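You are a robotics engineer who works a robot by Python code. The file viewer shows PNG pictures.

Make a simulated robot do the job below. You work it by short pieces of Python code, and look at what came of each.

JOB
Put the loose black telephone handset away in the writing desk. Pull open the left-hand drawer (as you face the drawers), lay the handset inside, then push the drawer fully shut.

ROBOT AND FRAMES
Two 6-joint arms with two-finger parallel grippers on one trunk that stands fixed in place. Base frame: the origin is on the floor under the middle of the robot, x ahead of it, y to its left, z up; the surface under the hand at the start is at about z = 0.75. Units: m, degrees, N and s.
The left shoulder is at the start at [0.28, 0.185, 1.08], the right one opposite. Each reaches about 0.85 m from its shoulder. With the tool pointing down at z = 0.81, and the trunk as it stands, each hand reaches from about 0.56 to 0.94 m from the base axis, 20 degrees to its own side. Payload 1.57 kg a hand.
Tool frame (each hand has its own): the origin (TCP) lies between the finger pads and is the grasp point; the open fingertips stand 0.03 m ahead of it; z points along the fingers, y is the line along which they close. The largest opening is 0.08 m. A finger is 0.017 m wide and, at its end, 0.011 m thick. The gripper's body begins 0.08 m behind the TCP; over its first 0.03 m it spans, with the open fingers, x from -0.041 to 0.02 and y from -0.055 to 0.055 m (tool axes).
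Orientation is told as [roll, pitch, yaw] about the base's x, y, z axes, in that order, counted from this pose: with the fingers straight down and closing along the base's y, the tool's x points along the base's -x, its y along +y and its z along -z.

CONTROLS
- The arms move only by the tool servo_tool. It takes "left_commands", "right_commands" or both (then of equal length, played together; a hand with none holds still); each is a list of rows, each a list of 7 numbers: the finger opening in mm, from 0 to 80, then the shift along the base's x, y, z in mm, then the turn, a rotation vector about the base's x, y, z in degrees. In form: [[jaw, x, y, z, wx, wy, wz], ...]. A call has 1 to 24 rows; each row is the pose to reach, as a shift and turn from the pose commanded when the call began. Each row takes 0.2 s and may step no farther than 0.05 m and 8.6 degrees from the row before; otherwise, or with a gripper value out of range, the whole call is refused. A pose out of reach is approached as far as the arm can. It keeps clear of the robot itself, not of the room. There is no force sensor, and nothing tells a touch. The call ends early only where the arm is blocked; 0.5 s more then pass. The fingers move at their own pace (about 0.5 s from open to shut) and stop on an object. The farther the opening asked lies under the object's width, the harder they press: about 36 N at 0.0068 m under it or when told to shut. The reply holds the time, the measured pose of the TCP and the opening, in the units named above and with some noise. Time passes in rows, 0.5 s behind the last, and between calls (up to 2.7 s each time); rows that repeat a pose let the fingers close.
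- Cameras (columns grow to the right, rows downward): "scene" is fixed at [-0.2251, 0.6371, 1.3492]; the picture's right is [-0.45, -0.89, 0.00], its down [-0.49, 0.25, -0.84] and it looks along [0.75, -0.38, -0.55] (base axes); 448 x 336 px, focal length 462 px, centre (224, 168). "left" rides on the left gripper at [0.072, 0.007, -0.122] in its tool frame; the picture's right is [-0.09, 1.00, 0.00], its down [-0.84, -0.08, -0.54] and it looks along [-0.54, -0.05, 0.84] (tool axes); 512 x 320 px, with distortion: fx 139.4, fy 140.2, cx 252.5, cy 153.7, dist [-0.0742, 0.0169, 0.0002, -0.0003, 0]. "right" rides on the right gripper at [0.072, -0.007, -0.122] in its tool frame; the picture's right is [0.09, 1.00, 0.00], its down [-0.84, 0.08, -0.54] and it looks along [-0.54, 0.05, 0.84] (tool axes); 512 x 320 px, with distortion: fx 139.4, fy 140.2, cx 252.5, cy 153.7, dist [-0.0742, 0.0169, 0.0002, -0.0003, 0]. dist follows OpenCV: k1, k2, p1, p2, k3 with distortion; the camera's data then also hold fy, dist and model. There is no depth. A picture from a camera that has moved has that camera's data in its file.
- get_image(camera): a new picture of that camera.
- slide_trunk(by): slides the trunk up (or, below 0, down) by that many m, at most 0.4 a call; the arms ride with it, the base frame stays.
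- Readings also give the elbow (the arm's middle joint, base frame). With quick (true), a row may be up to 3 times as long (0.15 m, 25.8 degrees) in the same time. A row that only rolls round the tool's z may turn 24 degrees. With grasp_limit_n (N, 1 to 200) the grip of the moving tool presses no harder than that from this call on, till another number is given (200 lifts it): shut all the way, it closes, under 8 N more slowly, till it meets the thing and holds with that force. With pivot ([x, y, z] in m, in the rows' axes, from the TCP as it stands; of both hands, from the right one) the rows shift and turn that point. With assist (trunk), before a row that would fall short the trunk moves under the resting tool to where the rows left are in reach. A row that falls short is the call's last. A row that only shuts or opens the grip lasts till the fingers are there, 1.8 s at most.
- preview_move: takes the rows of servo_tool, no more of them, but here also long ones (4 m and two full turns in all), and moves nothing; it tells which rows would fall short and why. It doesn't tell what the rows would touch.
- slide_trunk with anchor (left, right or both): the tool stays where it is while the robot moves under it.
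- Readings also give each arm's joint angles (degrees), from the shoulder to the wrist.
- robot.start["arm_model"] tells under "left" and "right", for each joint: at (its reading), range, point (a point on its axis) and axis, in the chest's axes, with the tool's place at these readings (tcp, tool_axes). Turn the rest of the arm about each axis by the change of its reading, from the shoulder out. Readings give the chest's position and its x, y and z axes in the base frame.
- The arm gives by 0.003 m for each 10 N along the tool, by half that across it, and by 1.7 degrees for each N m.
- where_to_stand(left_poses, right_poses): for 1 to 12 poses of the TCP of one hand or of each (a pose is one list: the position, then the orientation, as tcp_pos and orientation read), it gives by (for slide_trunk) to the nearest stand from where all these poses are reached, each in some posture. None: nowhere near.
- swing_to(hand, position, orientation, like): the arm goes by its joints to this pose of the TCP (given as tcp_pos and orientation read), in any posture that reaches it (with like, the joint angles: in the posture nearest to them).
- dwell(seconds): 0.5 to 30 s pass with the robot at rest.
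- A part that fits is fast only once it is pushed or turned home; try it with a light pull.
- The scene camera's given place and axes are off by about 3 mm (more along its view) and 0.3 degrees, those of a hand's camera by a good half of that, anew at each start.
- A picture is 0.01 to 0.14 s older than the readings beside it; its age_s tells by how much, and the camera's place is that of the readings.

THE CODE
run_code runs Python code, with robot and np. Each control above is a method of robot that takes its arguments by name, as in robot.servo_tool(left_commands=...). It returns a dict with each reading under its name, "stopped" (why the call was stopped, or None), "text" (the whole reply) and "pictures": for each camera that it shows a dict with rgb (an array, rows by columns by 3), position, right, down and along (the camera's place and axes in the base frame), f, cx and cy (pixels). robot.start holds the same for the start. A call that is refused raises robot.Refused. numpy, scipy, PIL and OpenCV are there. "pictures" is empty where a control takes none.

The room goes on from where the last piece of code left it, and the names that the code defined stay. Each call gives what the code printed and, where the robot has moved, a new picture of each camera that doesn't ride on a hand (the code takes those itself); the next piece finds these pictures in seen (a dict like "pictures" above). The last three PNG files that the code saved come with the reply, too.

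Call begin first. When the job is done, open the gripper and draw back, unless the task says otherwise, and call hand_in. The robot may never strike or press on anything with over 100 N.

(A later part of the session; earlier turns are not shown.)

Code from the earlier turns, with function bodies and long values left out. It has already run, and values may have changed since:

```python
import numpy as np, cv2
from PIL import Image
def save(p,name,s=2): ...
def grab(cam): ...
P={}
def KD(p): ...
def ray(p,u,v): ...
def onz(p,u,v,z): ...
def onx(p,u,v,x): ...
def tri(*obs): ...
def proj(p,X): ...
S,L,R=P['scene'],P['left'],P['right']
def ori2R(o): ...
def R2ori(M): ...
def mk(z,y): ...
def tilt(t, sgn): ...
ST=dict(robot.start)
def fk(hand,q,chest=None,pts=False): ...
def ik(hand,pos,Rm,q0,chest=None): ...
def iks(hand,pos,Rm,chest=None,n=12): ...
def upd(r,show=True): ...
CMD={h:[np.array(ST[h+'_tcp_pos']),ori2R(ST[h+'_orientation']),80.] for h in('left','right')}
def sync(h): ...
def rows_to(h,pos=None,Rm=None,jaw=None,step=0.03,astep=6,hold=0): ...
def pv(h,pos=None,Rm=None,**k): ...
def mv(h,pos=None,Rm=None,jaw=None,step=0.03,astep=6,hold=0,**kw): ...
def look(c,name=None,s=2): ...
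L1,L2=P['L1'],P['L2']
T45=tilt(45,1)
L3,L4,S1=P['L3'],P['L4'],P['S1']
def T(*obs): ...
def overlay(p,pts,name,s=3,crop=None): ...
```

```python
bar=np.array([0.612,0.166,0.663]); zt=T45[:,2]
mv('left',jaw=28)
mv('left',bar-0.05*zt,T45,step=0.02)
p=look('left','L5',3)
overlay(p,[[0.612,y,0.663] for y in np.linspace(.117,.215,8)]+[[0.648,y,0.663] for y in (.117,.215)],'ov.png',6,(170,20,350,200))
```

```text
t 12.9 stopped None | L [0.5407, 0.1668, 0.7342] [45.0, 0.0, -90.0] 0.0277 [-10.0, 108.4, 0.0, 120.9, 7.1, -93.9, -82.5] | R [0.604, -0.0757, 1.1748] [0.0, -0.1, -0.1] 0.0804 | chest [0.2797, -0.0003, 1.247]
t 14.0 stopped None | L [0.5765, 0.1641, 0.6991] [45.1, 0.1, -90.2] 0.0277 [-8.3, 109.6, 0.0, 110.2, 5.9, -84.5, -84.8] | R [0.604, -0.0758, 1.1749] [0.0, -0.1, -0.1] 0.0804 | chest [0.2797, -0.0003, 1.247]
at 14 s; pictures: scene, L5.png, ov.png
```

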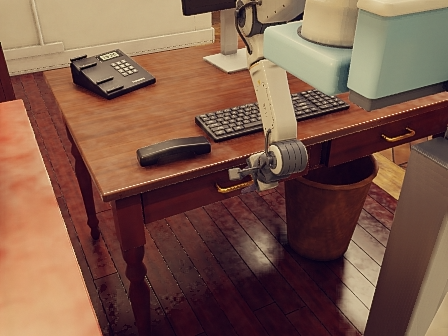

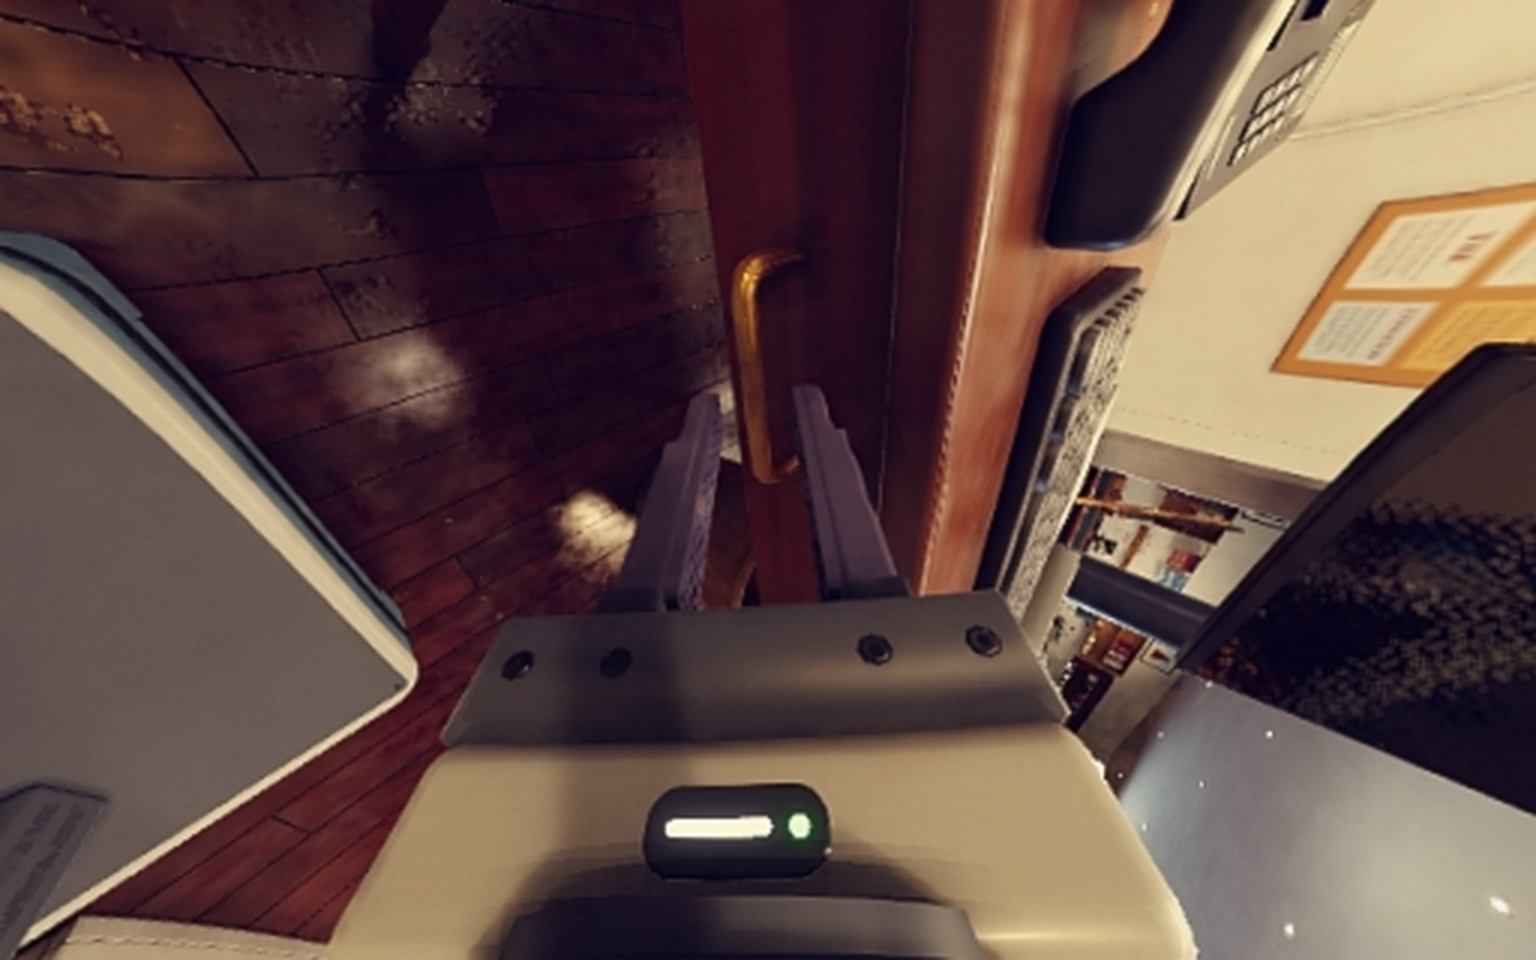

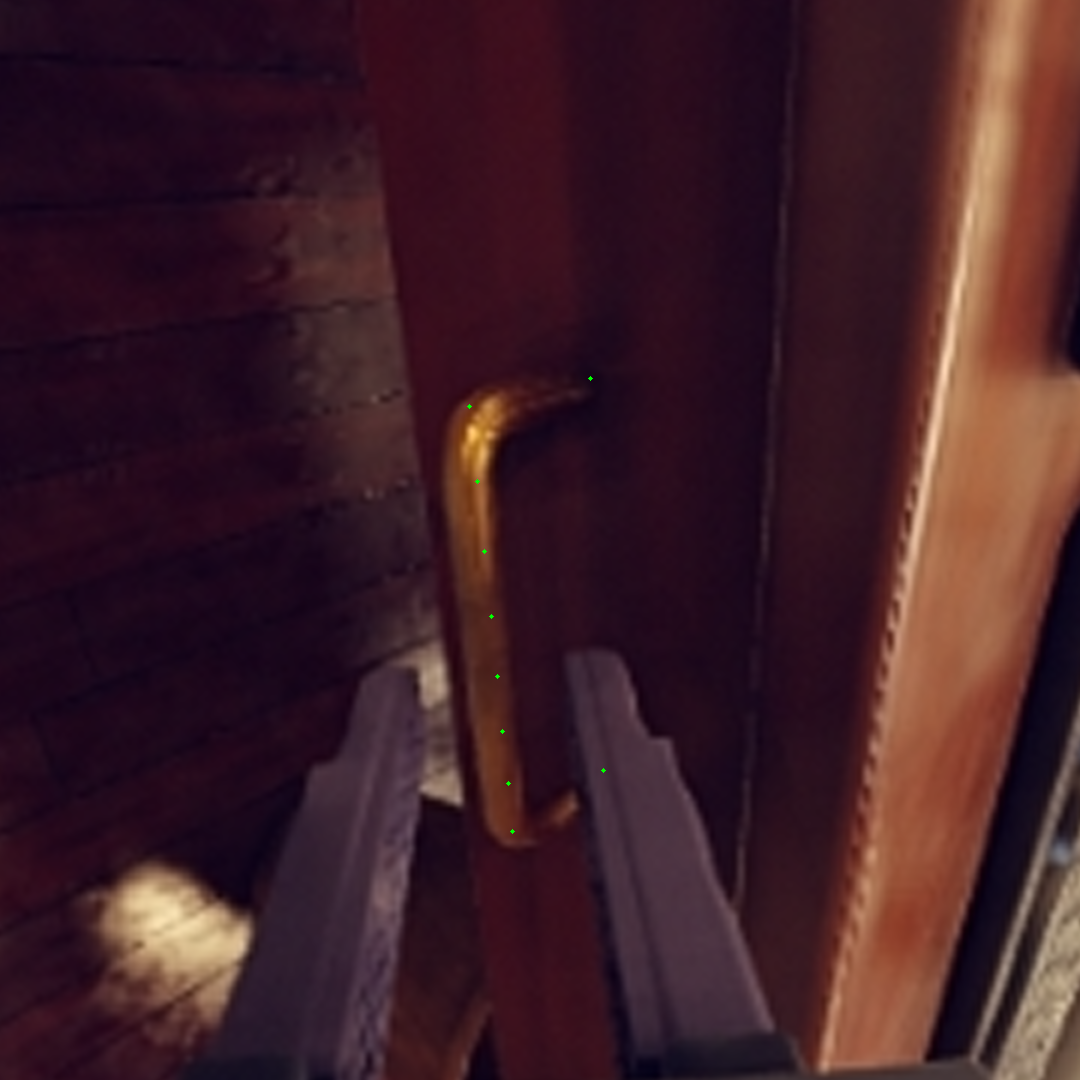

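```python
bar=np.array([0.6115,0.166,0.6625])
mv('left',bar-0.015*zt,T45,jaw=22,step=0.012)
mv('left',jaw=0,hold=2)
p=look('left','L6',3)
```

```text
t 15.0 stopped None | L [0.5998, 0.1652, 0.6724] [44.9, 0.1, -90.0] 0.0222 [-7.1, 111.5, 0.0, 102.0, 5.2, -78.3, -86.1] | R [0.604, -0.0758, 1.1748] [0.0, -0.1, -0.1] 0.0804 | chest [0.2797, -0.0004, 1.247]
t 16.0 stopped None | L [0.6005, 0.1649, 0.672] [45.0, -0.1, -90.0] 0.0096 [-7.1, 111.3, 0.0, 102.0, 5.2, -78.2, -85.8] | R [0.604, -0.0757, 1.1748] [0.0, -0.1, -0.1] 0.0804 | chest [0.2797, -0.0003, 1.247]
at 16 s; pictures: scene, L6.png
```

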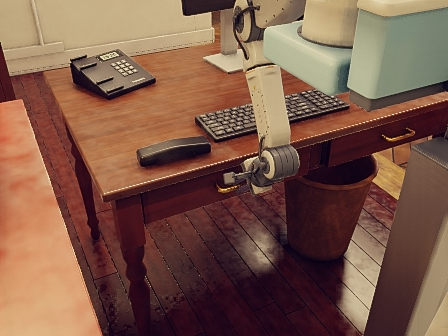

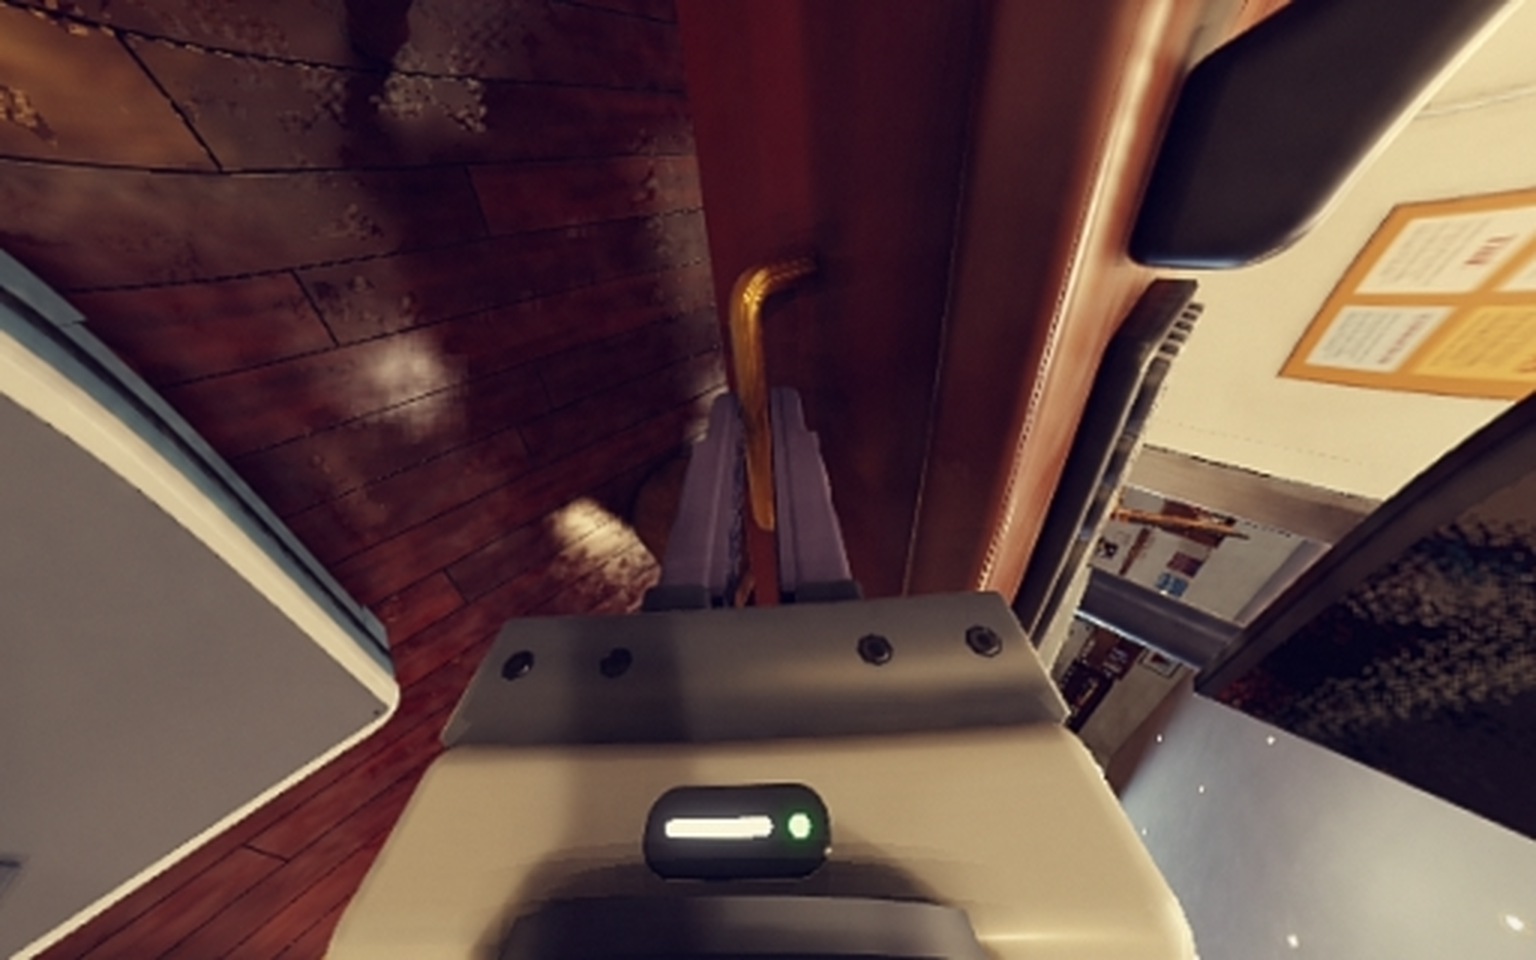

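```python
g0=CMD['left'][0].copy()
mv('left',g0+[-0.012,0,0],step=0.004)
e=np.array(ST['left_tcp_pos'])-CMD['left'][0];print(e)
look('left','L7',2)
if np.linalg.norm(e)<0.004 and ST['left_gripper_width']>0.007:
    mv('left',g0+[-0.08,0,0],step=0.01)
    look('left','L8',3)
```

```text
t 17.2 stopped None | L [0.5921, 0.1651, 0.6731] [45.4, -0.1, -89.7] 0.0096 [-7.7, 112.2, 0.0, 102.7, 5.7, -80.1, -85.3] | R [0.6042, -0.0756, 1.1748] [0.0, -0.1, -0.1] 0.0804 | chest [0.2799, -0.0003, 1.2469]
[ 0.0032 -0.0009 -0.    ]
t 19.1 stopped None | L [0.5242, 0.1641, 0.6728] [45.6, 0.0, -89.9] 0.0096 [-14.0, 118.9, 0.0, 107.2, 10.1, -90.9, -79.6] | R [0.6041, -0.0759, 1.1747] [0.0, -0.1, -0.1] 0.0804 | chest [0.2798, -0.0003, 1.247]
at 19 s; pictures: scene, L7.png, L8.png
```

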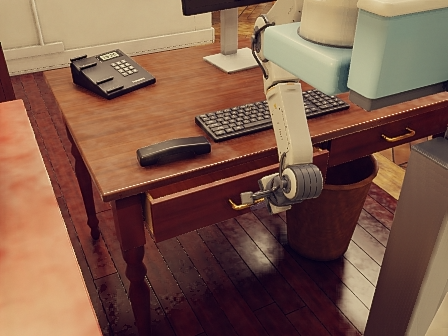

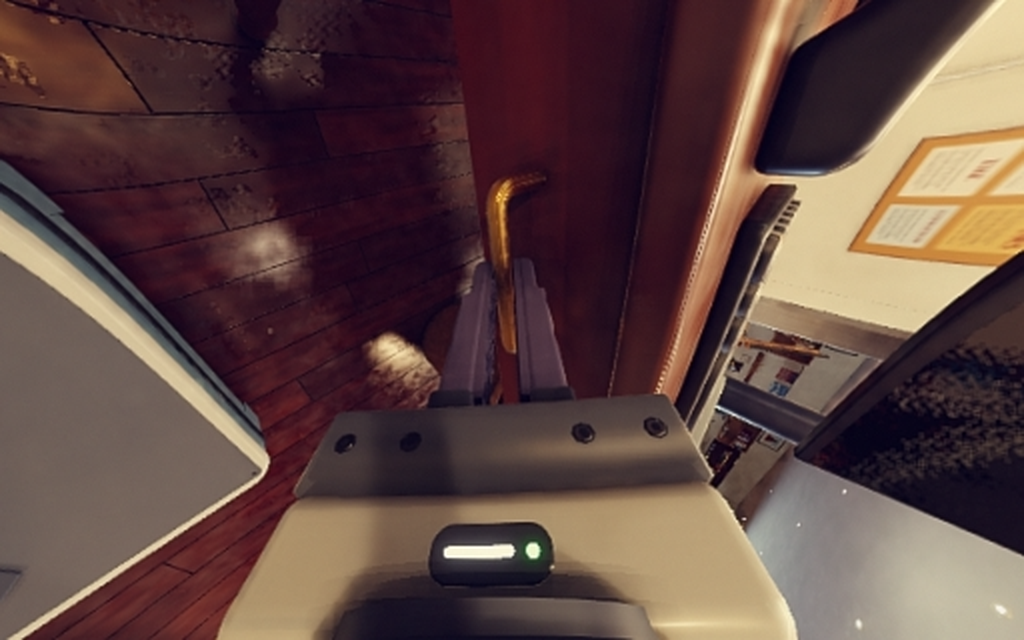

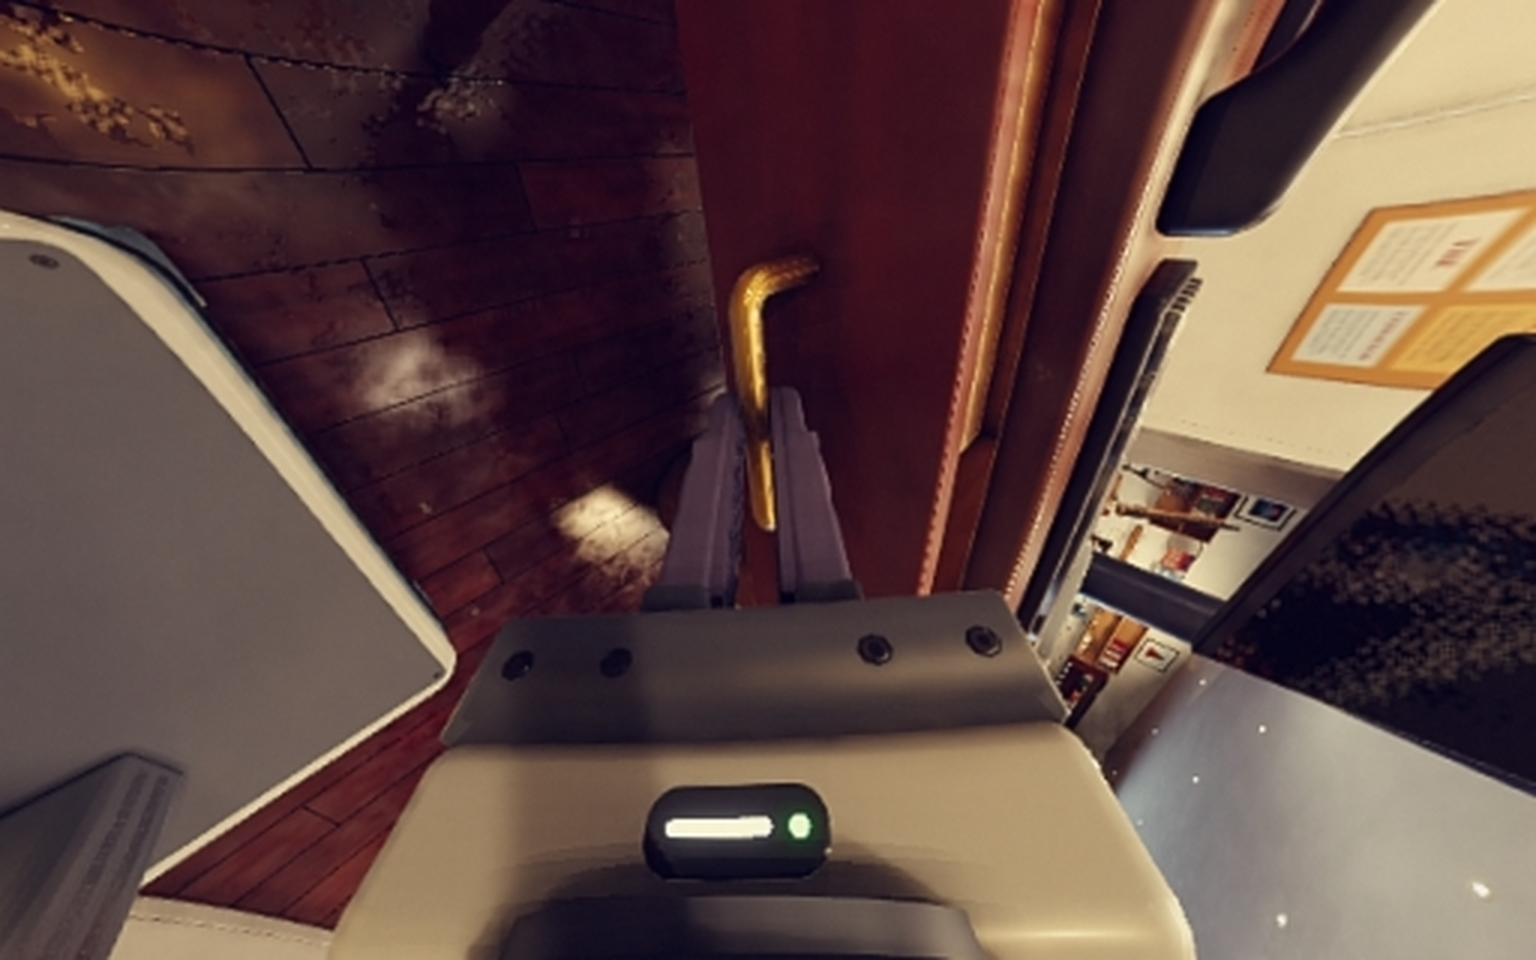

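```python
T20=tilt(20,1)
bar1=np.array([0.535,0.1655,0.6625])
mv('left',bar1-0.015*zt,jaw=20,hold=1)
mv('left',bar1-0.015*T20[:,2],T20,astep=4)
look('left','L9',3)
pv('left',bar1-0.015*T20[:,2]+[-0.13,0,0],T20)
```

```text
t 19.8 stopped None | L [0.5238, 0.164, 0.6723] [45.0, -0.3, -90.1] 0.0199 [-12.8, 118.4, 0.0, 107.7, 8.7, -90.4, -80.6] | R [0.604, -0.0756, 1.1748] [0.0, -0.1, -0.1] 0.0804 | chest [0.2797, -0.0003, 1.247]
t 21.7 stopped None | L [0.529, 0.1655, 0.6771] [20.0, -0.2, -90.1] 0.0199 [-6.4, 101.8, 0.0, 113.9, 2.3, -55.6, -85.3] | R [0.604, -0.0757, 1.1748] [0.0, -0.1, -0.1] 0.0804 | chest [0.2797, -0.0003, 1.247]
every row is in reach
at 22 s; pictures: scene, L9.png
```

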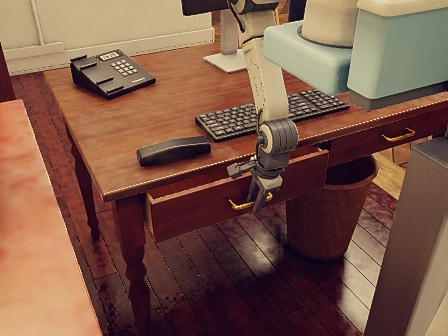

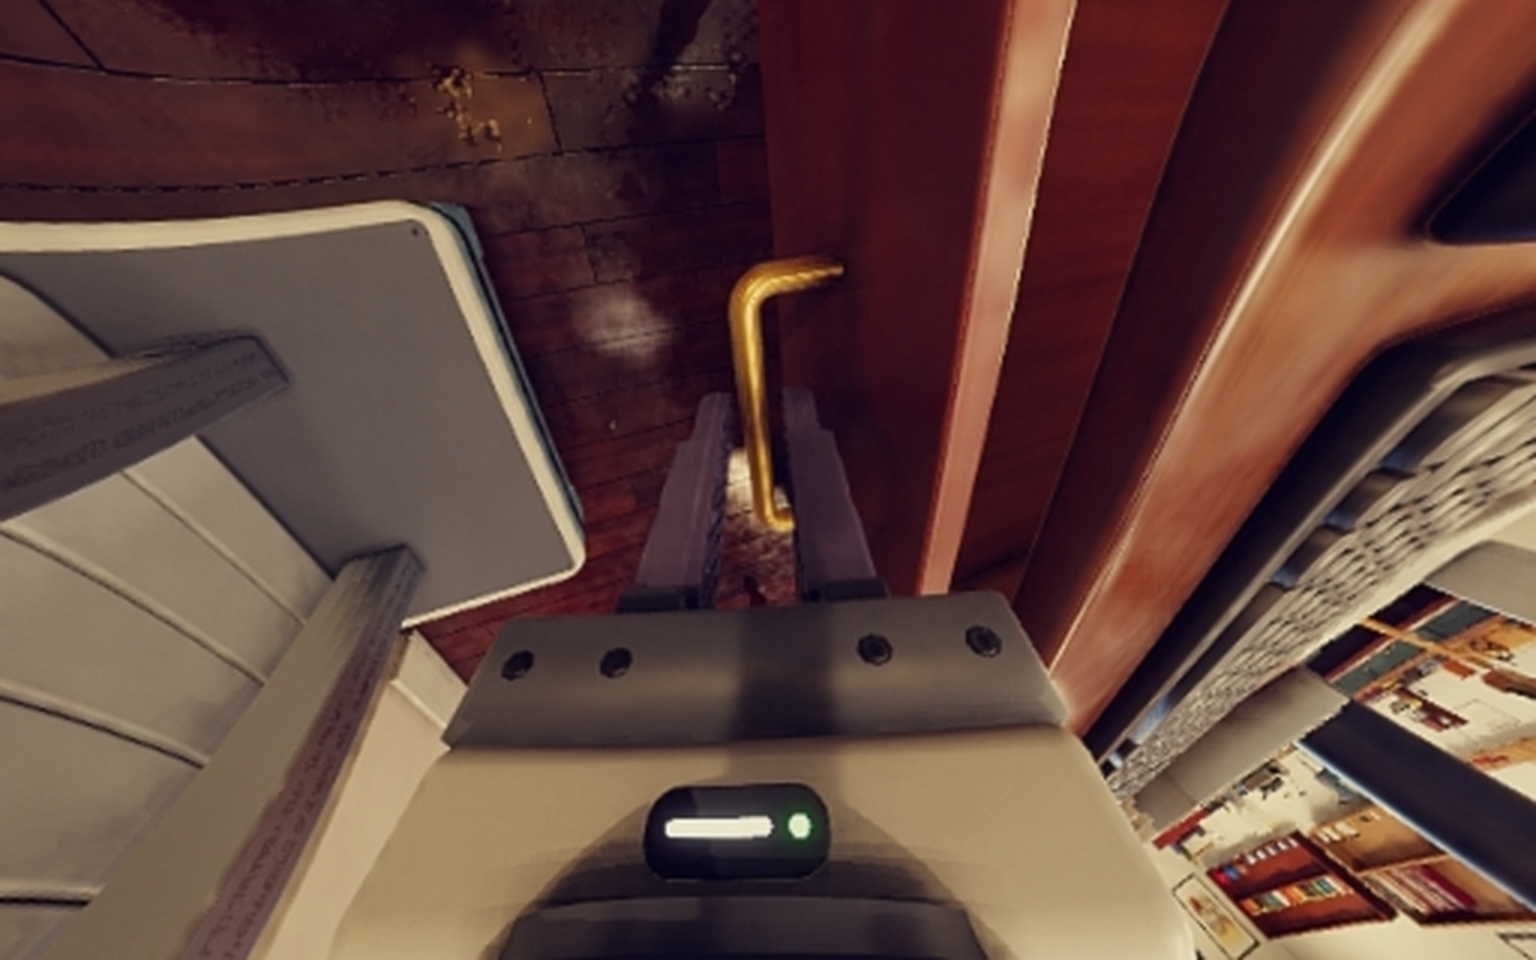

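```python
mv('left',bar1-0.012*T20[:,2])
mv('left',jaw=0,hold=1)
g1=CMD['left'][0].copy()
for d in [0.03,0.06,0.08,0.095,0.11,0.125]:
    mv('left',g1+[-d,0,0],step=0.008)
    e=np.array(ST['left_tcp_pos'])-CMD['left'][0];print(d,e)
    if np.linalg.norm(e)>0.0065: break
look('left','L10',3);look('scene','S2');
```

```text
t 22.4 stopped None | L [0.5302, 0.1632, 0.6722] [20.0, -0.2, -90.1] 0.0199 [-6.5, 102.2, 0.0, 112.9, 2.4, -55.1, -85.3] | R [0.604, -0.0757, 1.1748] [0.0, -0.1, -0.1] 0.0804 | chest [0.2797, -0.0003, 1.247]
t 23.3 stopped None | L [0.5298, 0.1631, 0.6734] [19.9, -0.4, -89.8] 0.0097 [-6.5, 102.1, 0.0, 113.1, 2.4, -55.1, -85.0] | R [0.604, -0.0757, 1.1748] [0.0, -0.1, -0.1] 0.0804 | chest [0.2797, -0.0003, 1.247]
t 24.7 stopped None | L [0.5044, 0.1646, 0.6738] [20.6, -0.4, -89.6] 0.0097 [-7.8, 104.7, 0.0, 115.6, 2.9, -60.8, -83.6] | R [0.6041, -0.0756, 1.1748] [0.0, -0.1, -0.1] 0.0804 | chest [0.2799, -0.0002, 1.247]
0.03 [ 0.0035 -0.0009  0.    ]
t 25.8 stopped None | L [0.4754, 0.1646, 0.673] [20.7, -0.4, -89.6] 0.0097 [-9.7, 107.9, 0.0, 117.9, 3.5, -66.3, -81.8] | R [0.6042, -0.0756, 1.1748] [0.0, -0.1, -0.1] 0.0804 | chest [0.2799, -0.0002, 1.247]
0.06 [ 0.0045 -0.0009 -0.0008]
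t 26.8 stopped None | L [0.4542, 0.1644, 0.6739] [20.7, -0.4, -89.6] 0.0097 [-11.8, 110.3, 0.0, 119.3, 4.1, -70.0, -79.9] | R [0.6042, -0.0757, 1.1748] [0.0, -0.1, -0.1] 0.0804 | chest [0.2799, -0.0003, 1.247]
0.08 [ 0.0033 -0.0011  0.0001]
t 27.7 stopped None | L [0.4398, 0.1654, 0.6739] [20.7, -0.4, -89.6] 0.0097 [-13.8, 112.2, 0.0, 120.1, 4.8, -72.6, -78.0] | R [0.6041, -0.0757, 1.1747] [0.0, -0.1, -0.1] 0.0804 | chest [0.2798, -0.0003, 1.247]
0.095 [ 0.0039 -0.0001  0.0001]
t 28.4 stopped None | L [0.4242, 0.1639, 0.6738] [20.7, -0.5, -89.6] 0.0097 [-17.0, 114.2, 0.0, 120.8, 5.9, -75.1, -75.1] | R [0.6041, -0.0758, 1.1749] [0.0, -0.1, -0.1] 0.0804 | chest [0.2798, -0.0003, 1.247]
0.11 [ 0.0033 -0.0016  0.    ]
t 29.3 stopped None | L [0.4099, 0.1645, 0.6743] [20.7, -0.5, -89.6] 0.0097 [-20.7, 115.9, 0.0, 121.3, 7.0, -76.9, -71.7] | R [0.6041, -0.0759, 1.1748] [0.0, -0.1, -0.1] 0.0804 | chest [0.2799, -0.0004, 1.2469]
0.125 [ 0.004  -0.001   0.0005]
at 29 s; pictures: scene, L10.png, S2.png
```

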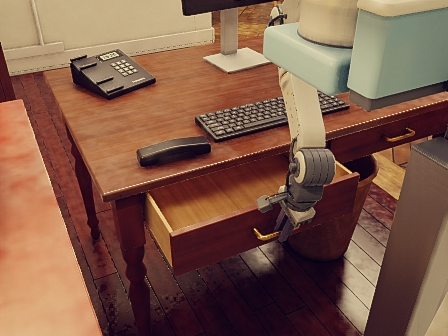

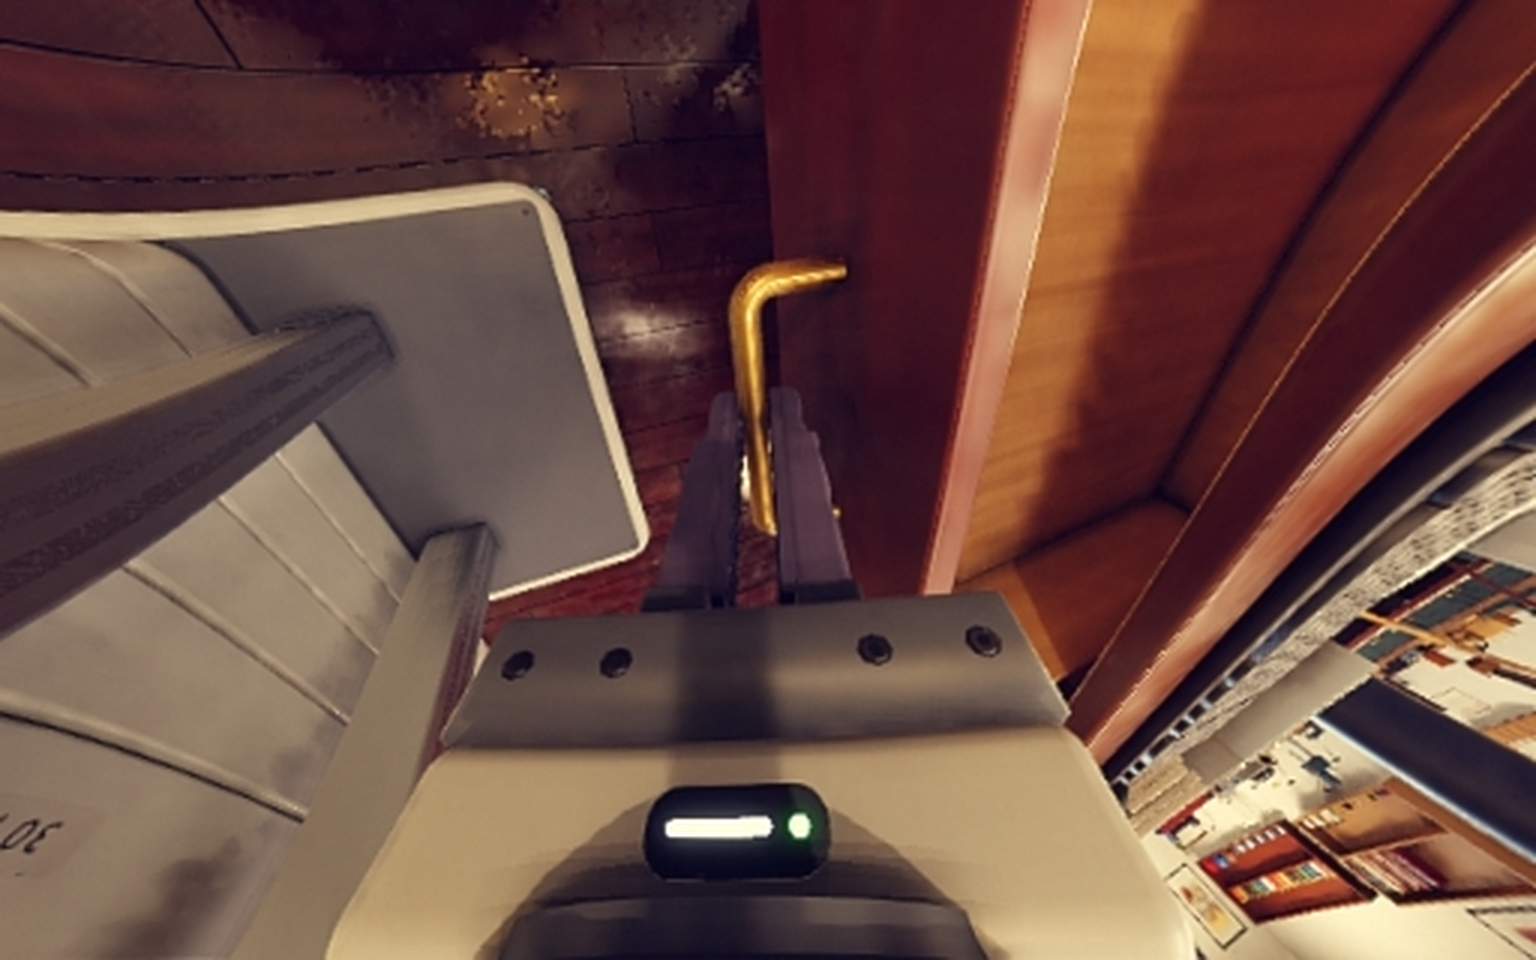

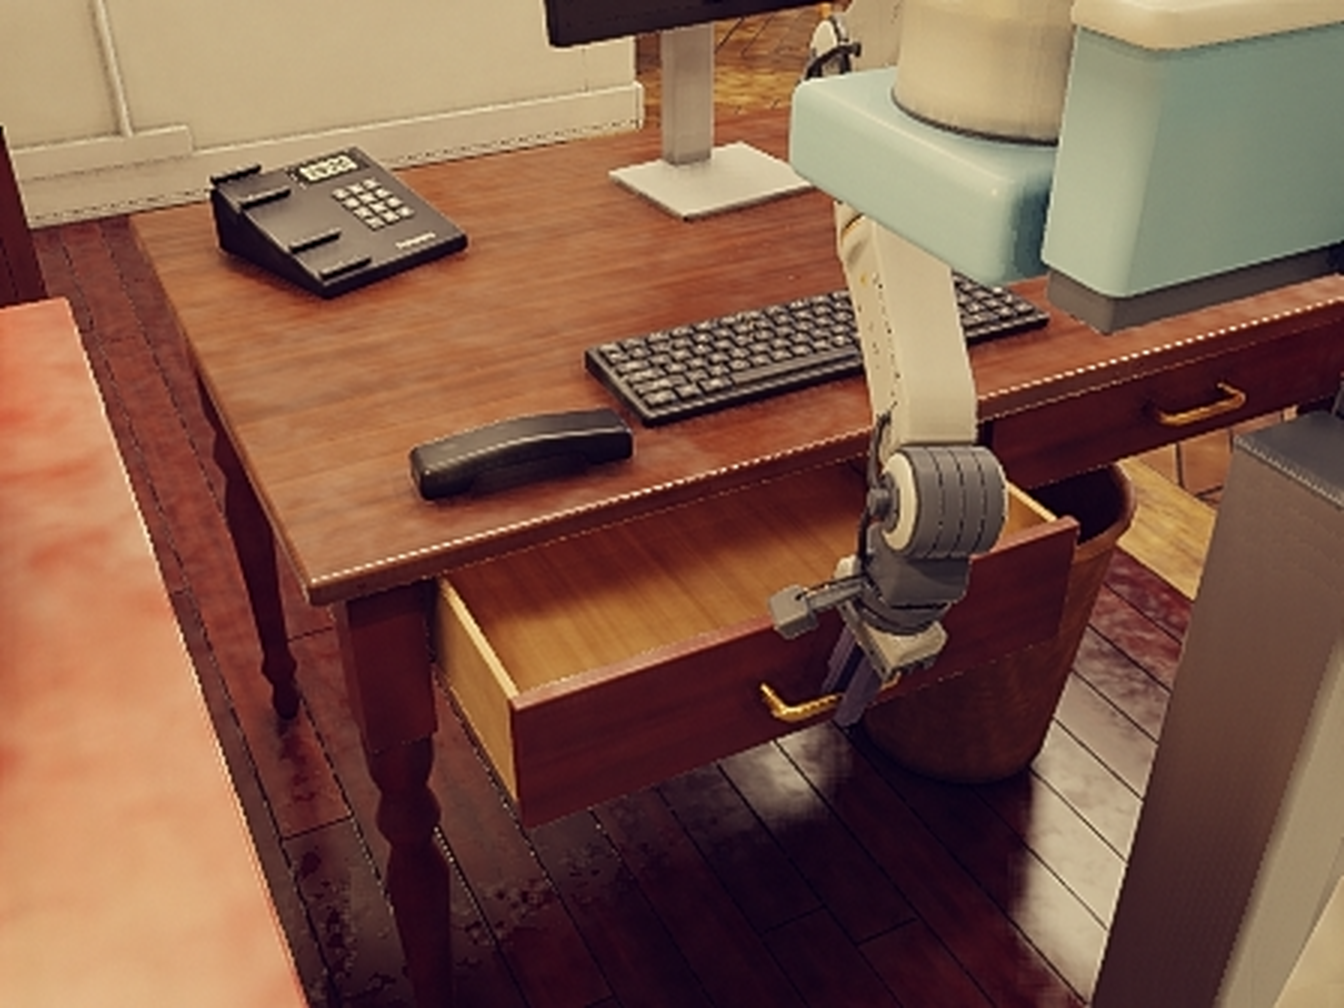

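```python
bar2=np.array([0.4140,0.1655,0.6625])
mv('left',bar2-0.012*T20[:,2],jaw=22,hold=1)
mv('left',bar2-0.045*T20[:,2],step=0.015)
T0=tilt(0,1)
pv('left',[0.42,0.19,0.79],tilt(10,1))
mv('left',[0.41,0.18,0.79],tilt(10,1),step=0.02)
pv('left',[0.54,0.25,0.86],T0)
mv('left',[0.54,0.25,0.86],T0,jaw=80)
look('left','L11',3);look('scene','S3');
```

```text
t 29.9 stopped None | L [0.4094, 0.1646, 0.6742] [19.9, -0.1, -90.0] 0.0219 [-20.2, 115.5, 0.0, 121.5, 6.9, -75.8, -72.7] | R [0.6039, -0.0756, 1.1749] [0.0, -0.1, -0.1] 0.0804 | chest [0.2796, -0.0003, 1.247]
t 31.1 stopped None | L [0.3984, 0.1645, 0.7045] [19.9, -0.1, -90.0] 0.0219 [-25.4, 113.4, 0.0, 128.7, 8.4, -80.2, -67.5] | R [0.604, -0.0757, 1.1748] [0.0, -0.1, -0.1] 0.0804 | chest [0.2797, -0.0003, 1.247]
every row is in reach
t 32.6 stopped None | L [0.4089, 0.1795, 0.7903] [9.9, 0.1, -90.2] 0.0219 [-3.3, 94.1, 0.0, 145.8, 0.7, -69.8, -87.1] | R [0.604, -0.0757, 1.1748] [0.0, -0.1, -0.1] 0.0804 | chest [0.2797, -0.0003, 1.247]
every row is in reach
t 34.2 stopped None | L [0.5401, 0.2488, 0.8602] [-0.1, 0.0, -90.3] 0.0796 [13.8, 60.7, 0.0, 133.4, -0.1, -14.1, -103.9] | R [0.604, -0.0756, 1.1748] [0.0, -0.1, -0.1] 0.0804 | chest [0.2797, -0.0002, 1.2469]
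at 34 s; pictures: scene, L11.png, S3.png
```

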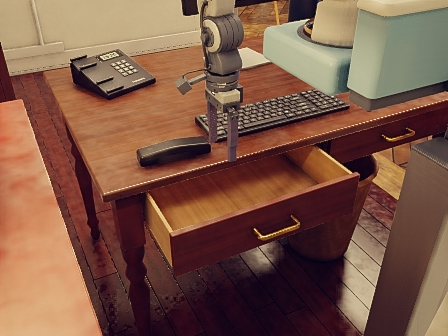

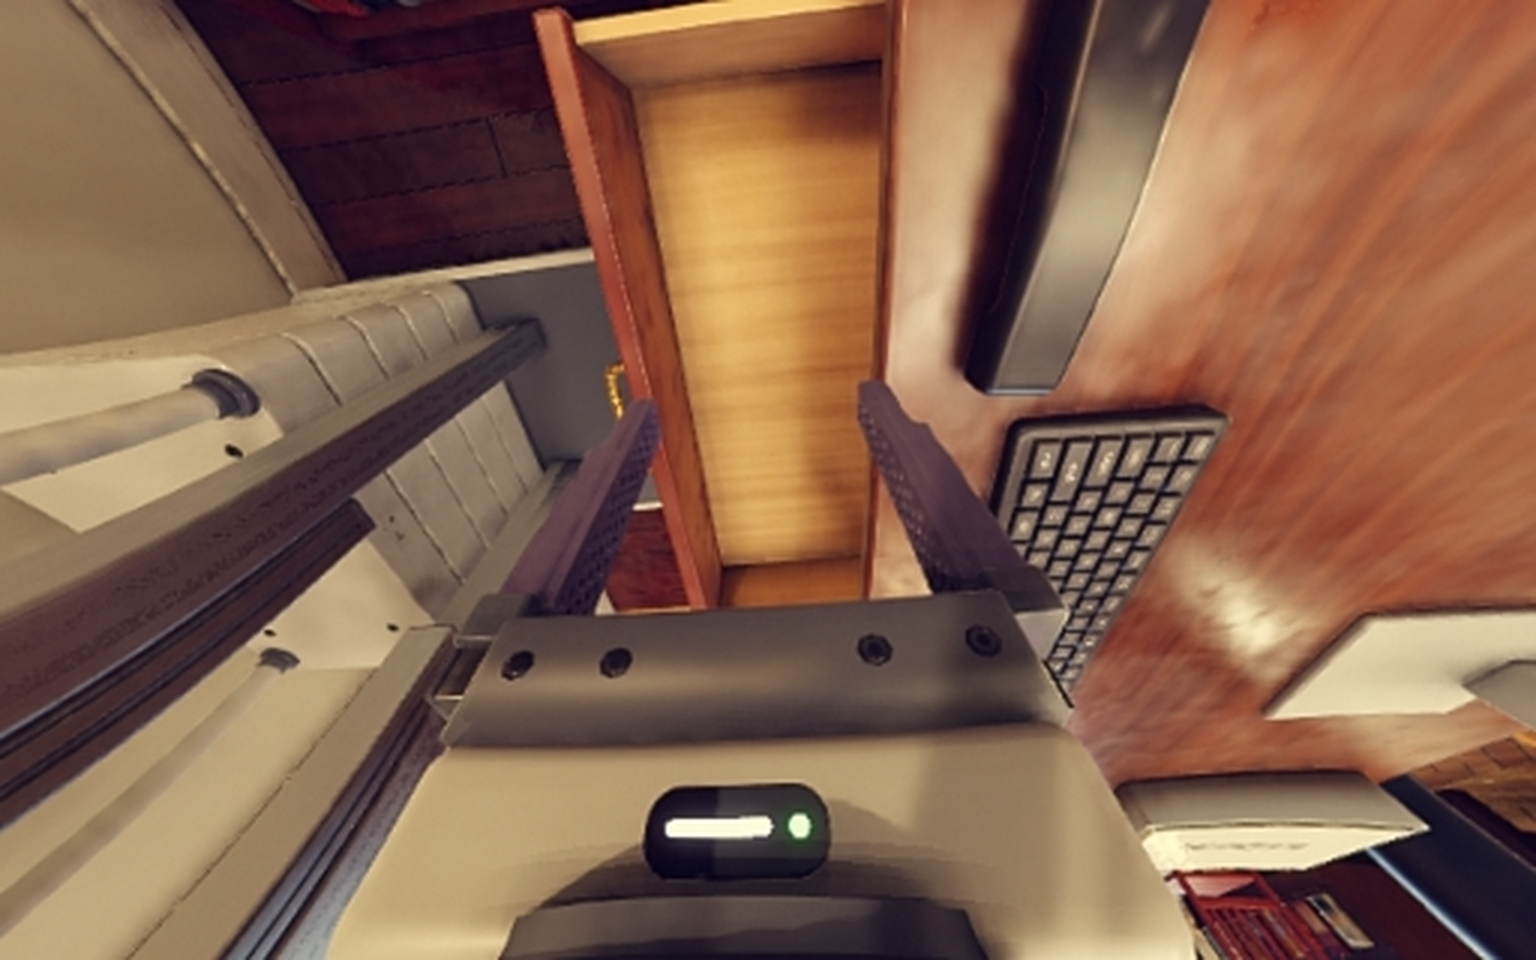

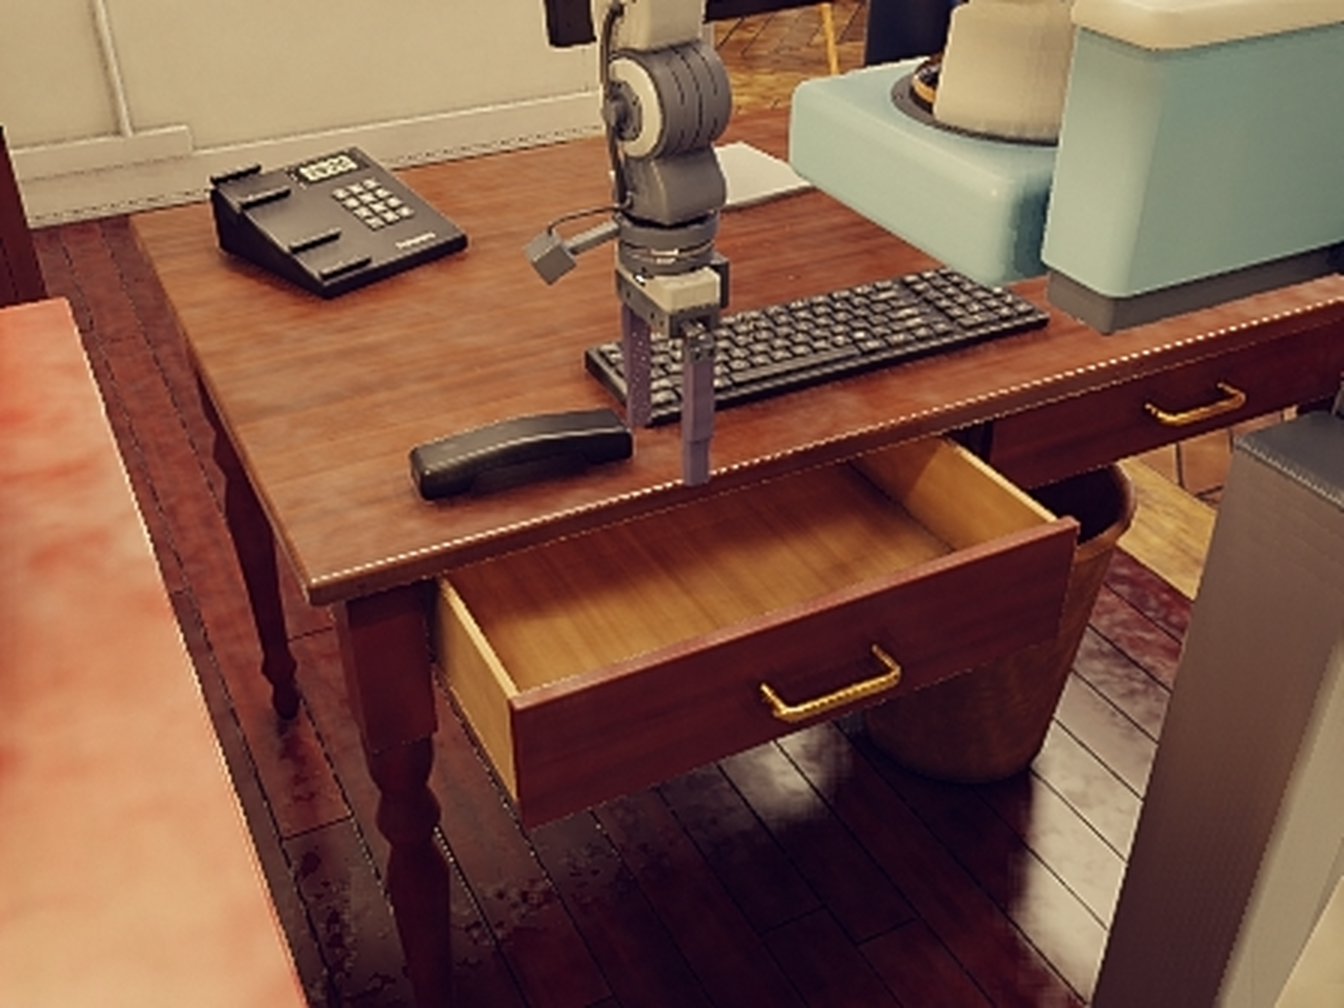

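```python
mv('left',[0.58,0.12,0.86],T0)
look('left','L12',3)
mv('left',[0.695,0.305,0.87],T0)
look('left','L13',3);
```

```text
t 35.6 stopped None | L [0.5781, 0.1201, 0.8589] [0.1, 0.2, -90.2] 0.0796 [-12.3, 60.6, 0.0, 126.0, 1.3, -6.7, -79.0] | R [0.604, -0.0756, 1.1748] [0.0, -0.1, -0.1] 0.0804 | chest [0.2797, -0.0001, 1.247]
t 37.7 stopped None | L [0.6928, 0.3041, 0.8705] [-0.1, -0.2, -90.2] 0.0796 [16.2, 63.3, 0.0, 99.5, 0.6, 17.4, -106.9] | R [0.604, -0.0758, 1.1749] [0.0, -0.1, -0.1] 0.0804 | chest [0.2797, -0.0003, 1.247]
at 38 s; pictures: scene, L12.png, L13.png
```

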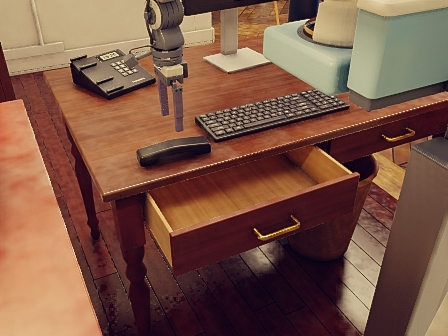

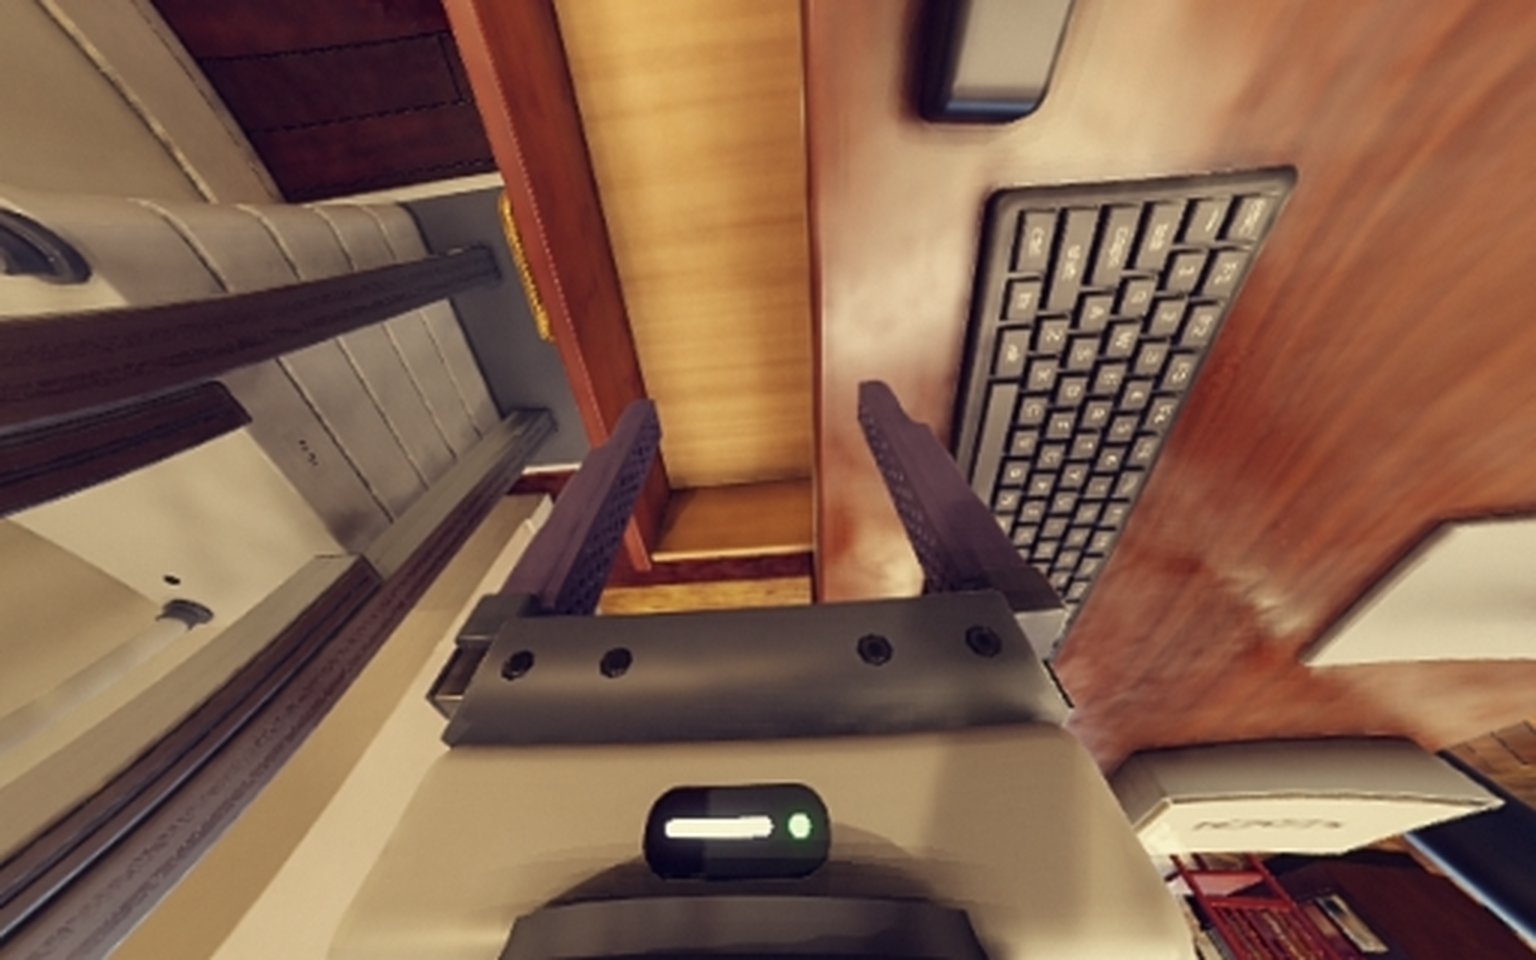

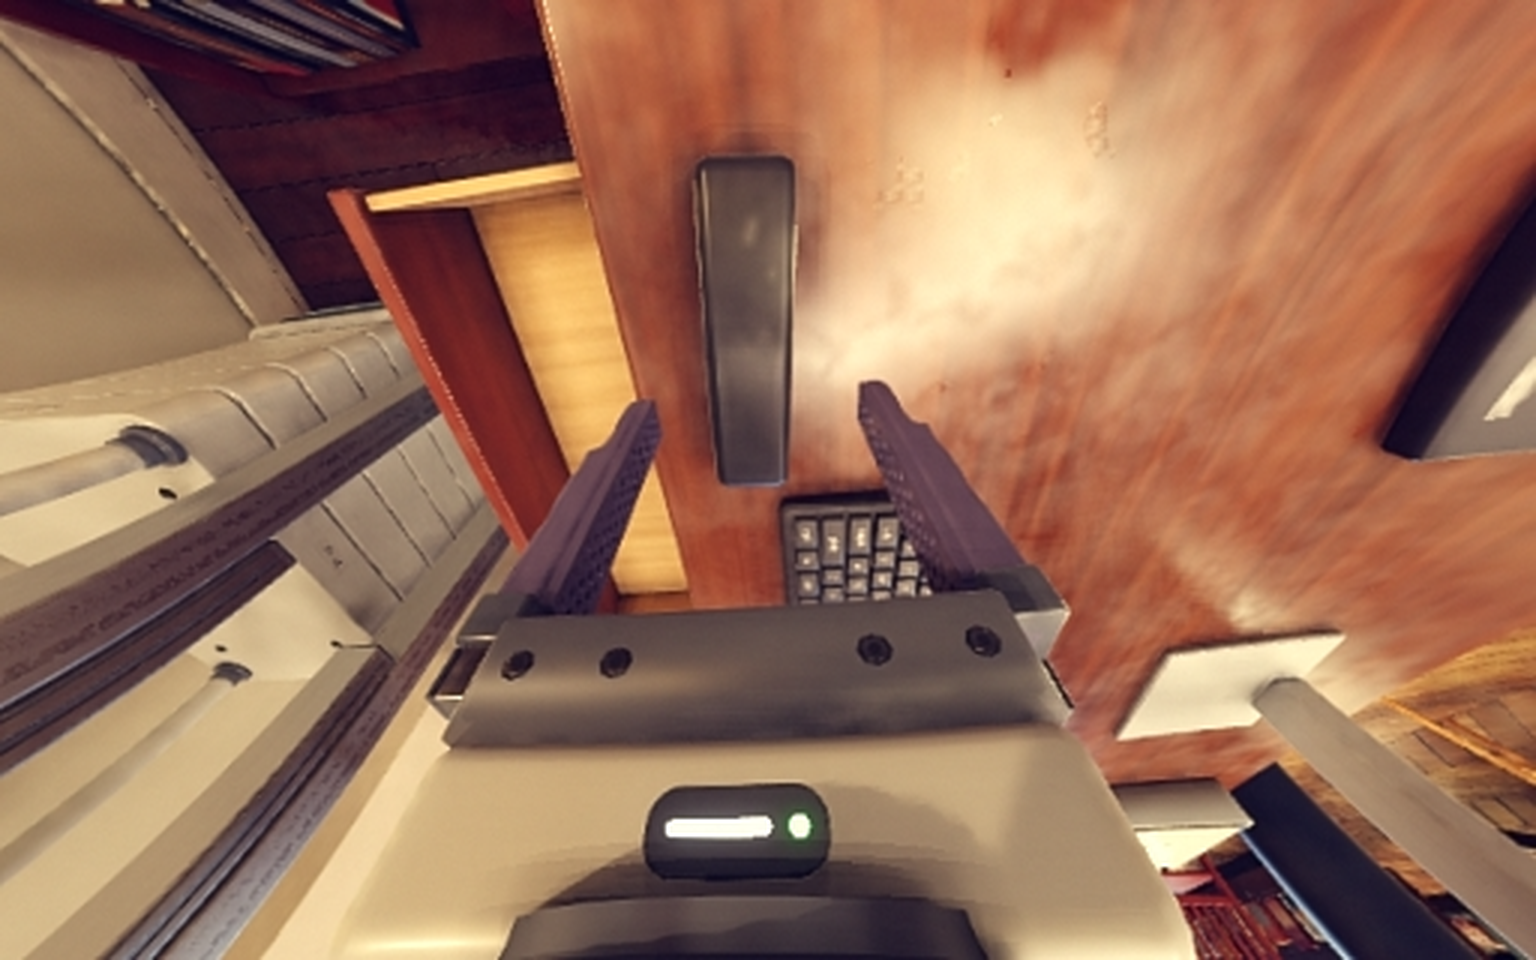

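```python
L11,L12,L13,S3=P['L11'],P['L12'],P['L13'],P['S3']
print('floor front left',T((L11,633,89),(L13,469,208)))
print('floor front right',T((L11,722,567),(L12,669,490),(L13,617,595)))
print('front top left inner',T((L11,578,41),(L13,369,210)))
print('front top left outer',T((L11,533,13),(L13,328,193),(S3,514,709)))
print('kbd corner',T((L11,1228,414),(L12,1297,169),(S3,587,350)))
print('monitor foot',T((L11,1263,718),(L12,1303,664),(L13,1116,739),(S3,685,219)))
# floor/right wall line in scene, intersect with wall plane
X,_=T((L11,722,567),(L12,669,490),(L13,617,595))
for uv in [(850,466),(950,548)]:
    o,d=ray(S3,uv[0]/3,uv[1]/3);print('floor line',o+d*(X[1]-o[1])/d[1])
for uv in [(698,160),(794,160),(720,484),(786,482)]: print('hs',onz(L13,uv[0]/3,uv[1]/3,0.772))
for uv in [(703,330),(793,330)]: print('hs mid',onz(L13,uv[0]/3,uv[1]/3,0.785))
print('hs right end top far',T((L13,784,482),(L11,1056,389),(L12,1040,104)))
print('hs right end top near',T((L13,724,482),(L11,988,390),(L12,946,100)))
# side profile from L3 on the near side plane
for uv in [(918,140),(914,212),(935,235),(928,290),(920,340),(968,130),(966,230),(965,290),(950,360)]: print(uv,onx(L3,uv[0]/3,uv[1]/3,0.672))
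```

```text
floor front left (array([0.4671, 0.3943, 0.6145]), [0.0003, 0.0003])
floor front right (array([ 0.4651, -0.0659,  0.6194]), [0.0007, 0.0021, 0.0025])
front top left inner (array([0.466 , 0.3961, 0.7138]), [0.0009, 0.0009])
front top left outer (array([0.452 , 0.4086, 0.7205]), [0.0037, 0.0012, 0.0049])
kbd corner (array([0.8305, 0.1865, 0.7656]), [0.0026, 0.0025, 0.0049])
monitor foot (array([0.8867, 0.0123, 0.8595]), [0.026, 0.0575, 0.0446, 0.0449])
floor line [ 0.7632 -0.0659  0.6103]
floor line [ 0.5947 -0.0659  0.6139]
hs [0.6743 0.3923 0.772 ]
hs [0.7164 0.3881 0.772 ]
hs [0.6591 0.2175 0.772 ]
hs [0.7022 0.215  0.772 ]
hs mid [0.6665 0.3207 0.785 ]
hs mid [0.711  0.3164 0.785 ]
hs right end top far (array([0.7016, 0.2162, 0.774 ]), [0.0008, 0.0013, 0.001])
hs right end top near (array([0.663 , 0.2195, 0.7742]), [0.0011, 0.0008, 0.0006])
(918, 140) [0.672  0.3882 0.7514]
(914, 212) [0.672  0.3563 0.7519]
(935, 235) [0.672  0.3452 0.7646]
(928, 290) [0.672  0.3174 0.7637]
(920, 340) [0.672  0.2889 0.7618]
(968, 130) [0.672  0.3892 0.7758]
(966, 230) [0.672  0.3475 0.7805]
(965, 290) [0.672 0.319 0.784]
(950, 360) [0.672  0.2803 0.7812]
at 38 s; pictures: none, as the robot has not moved
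```

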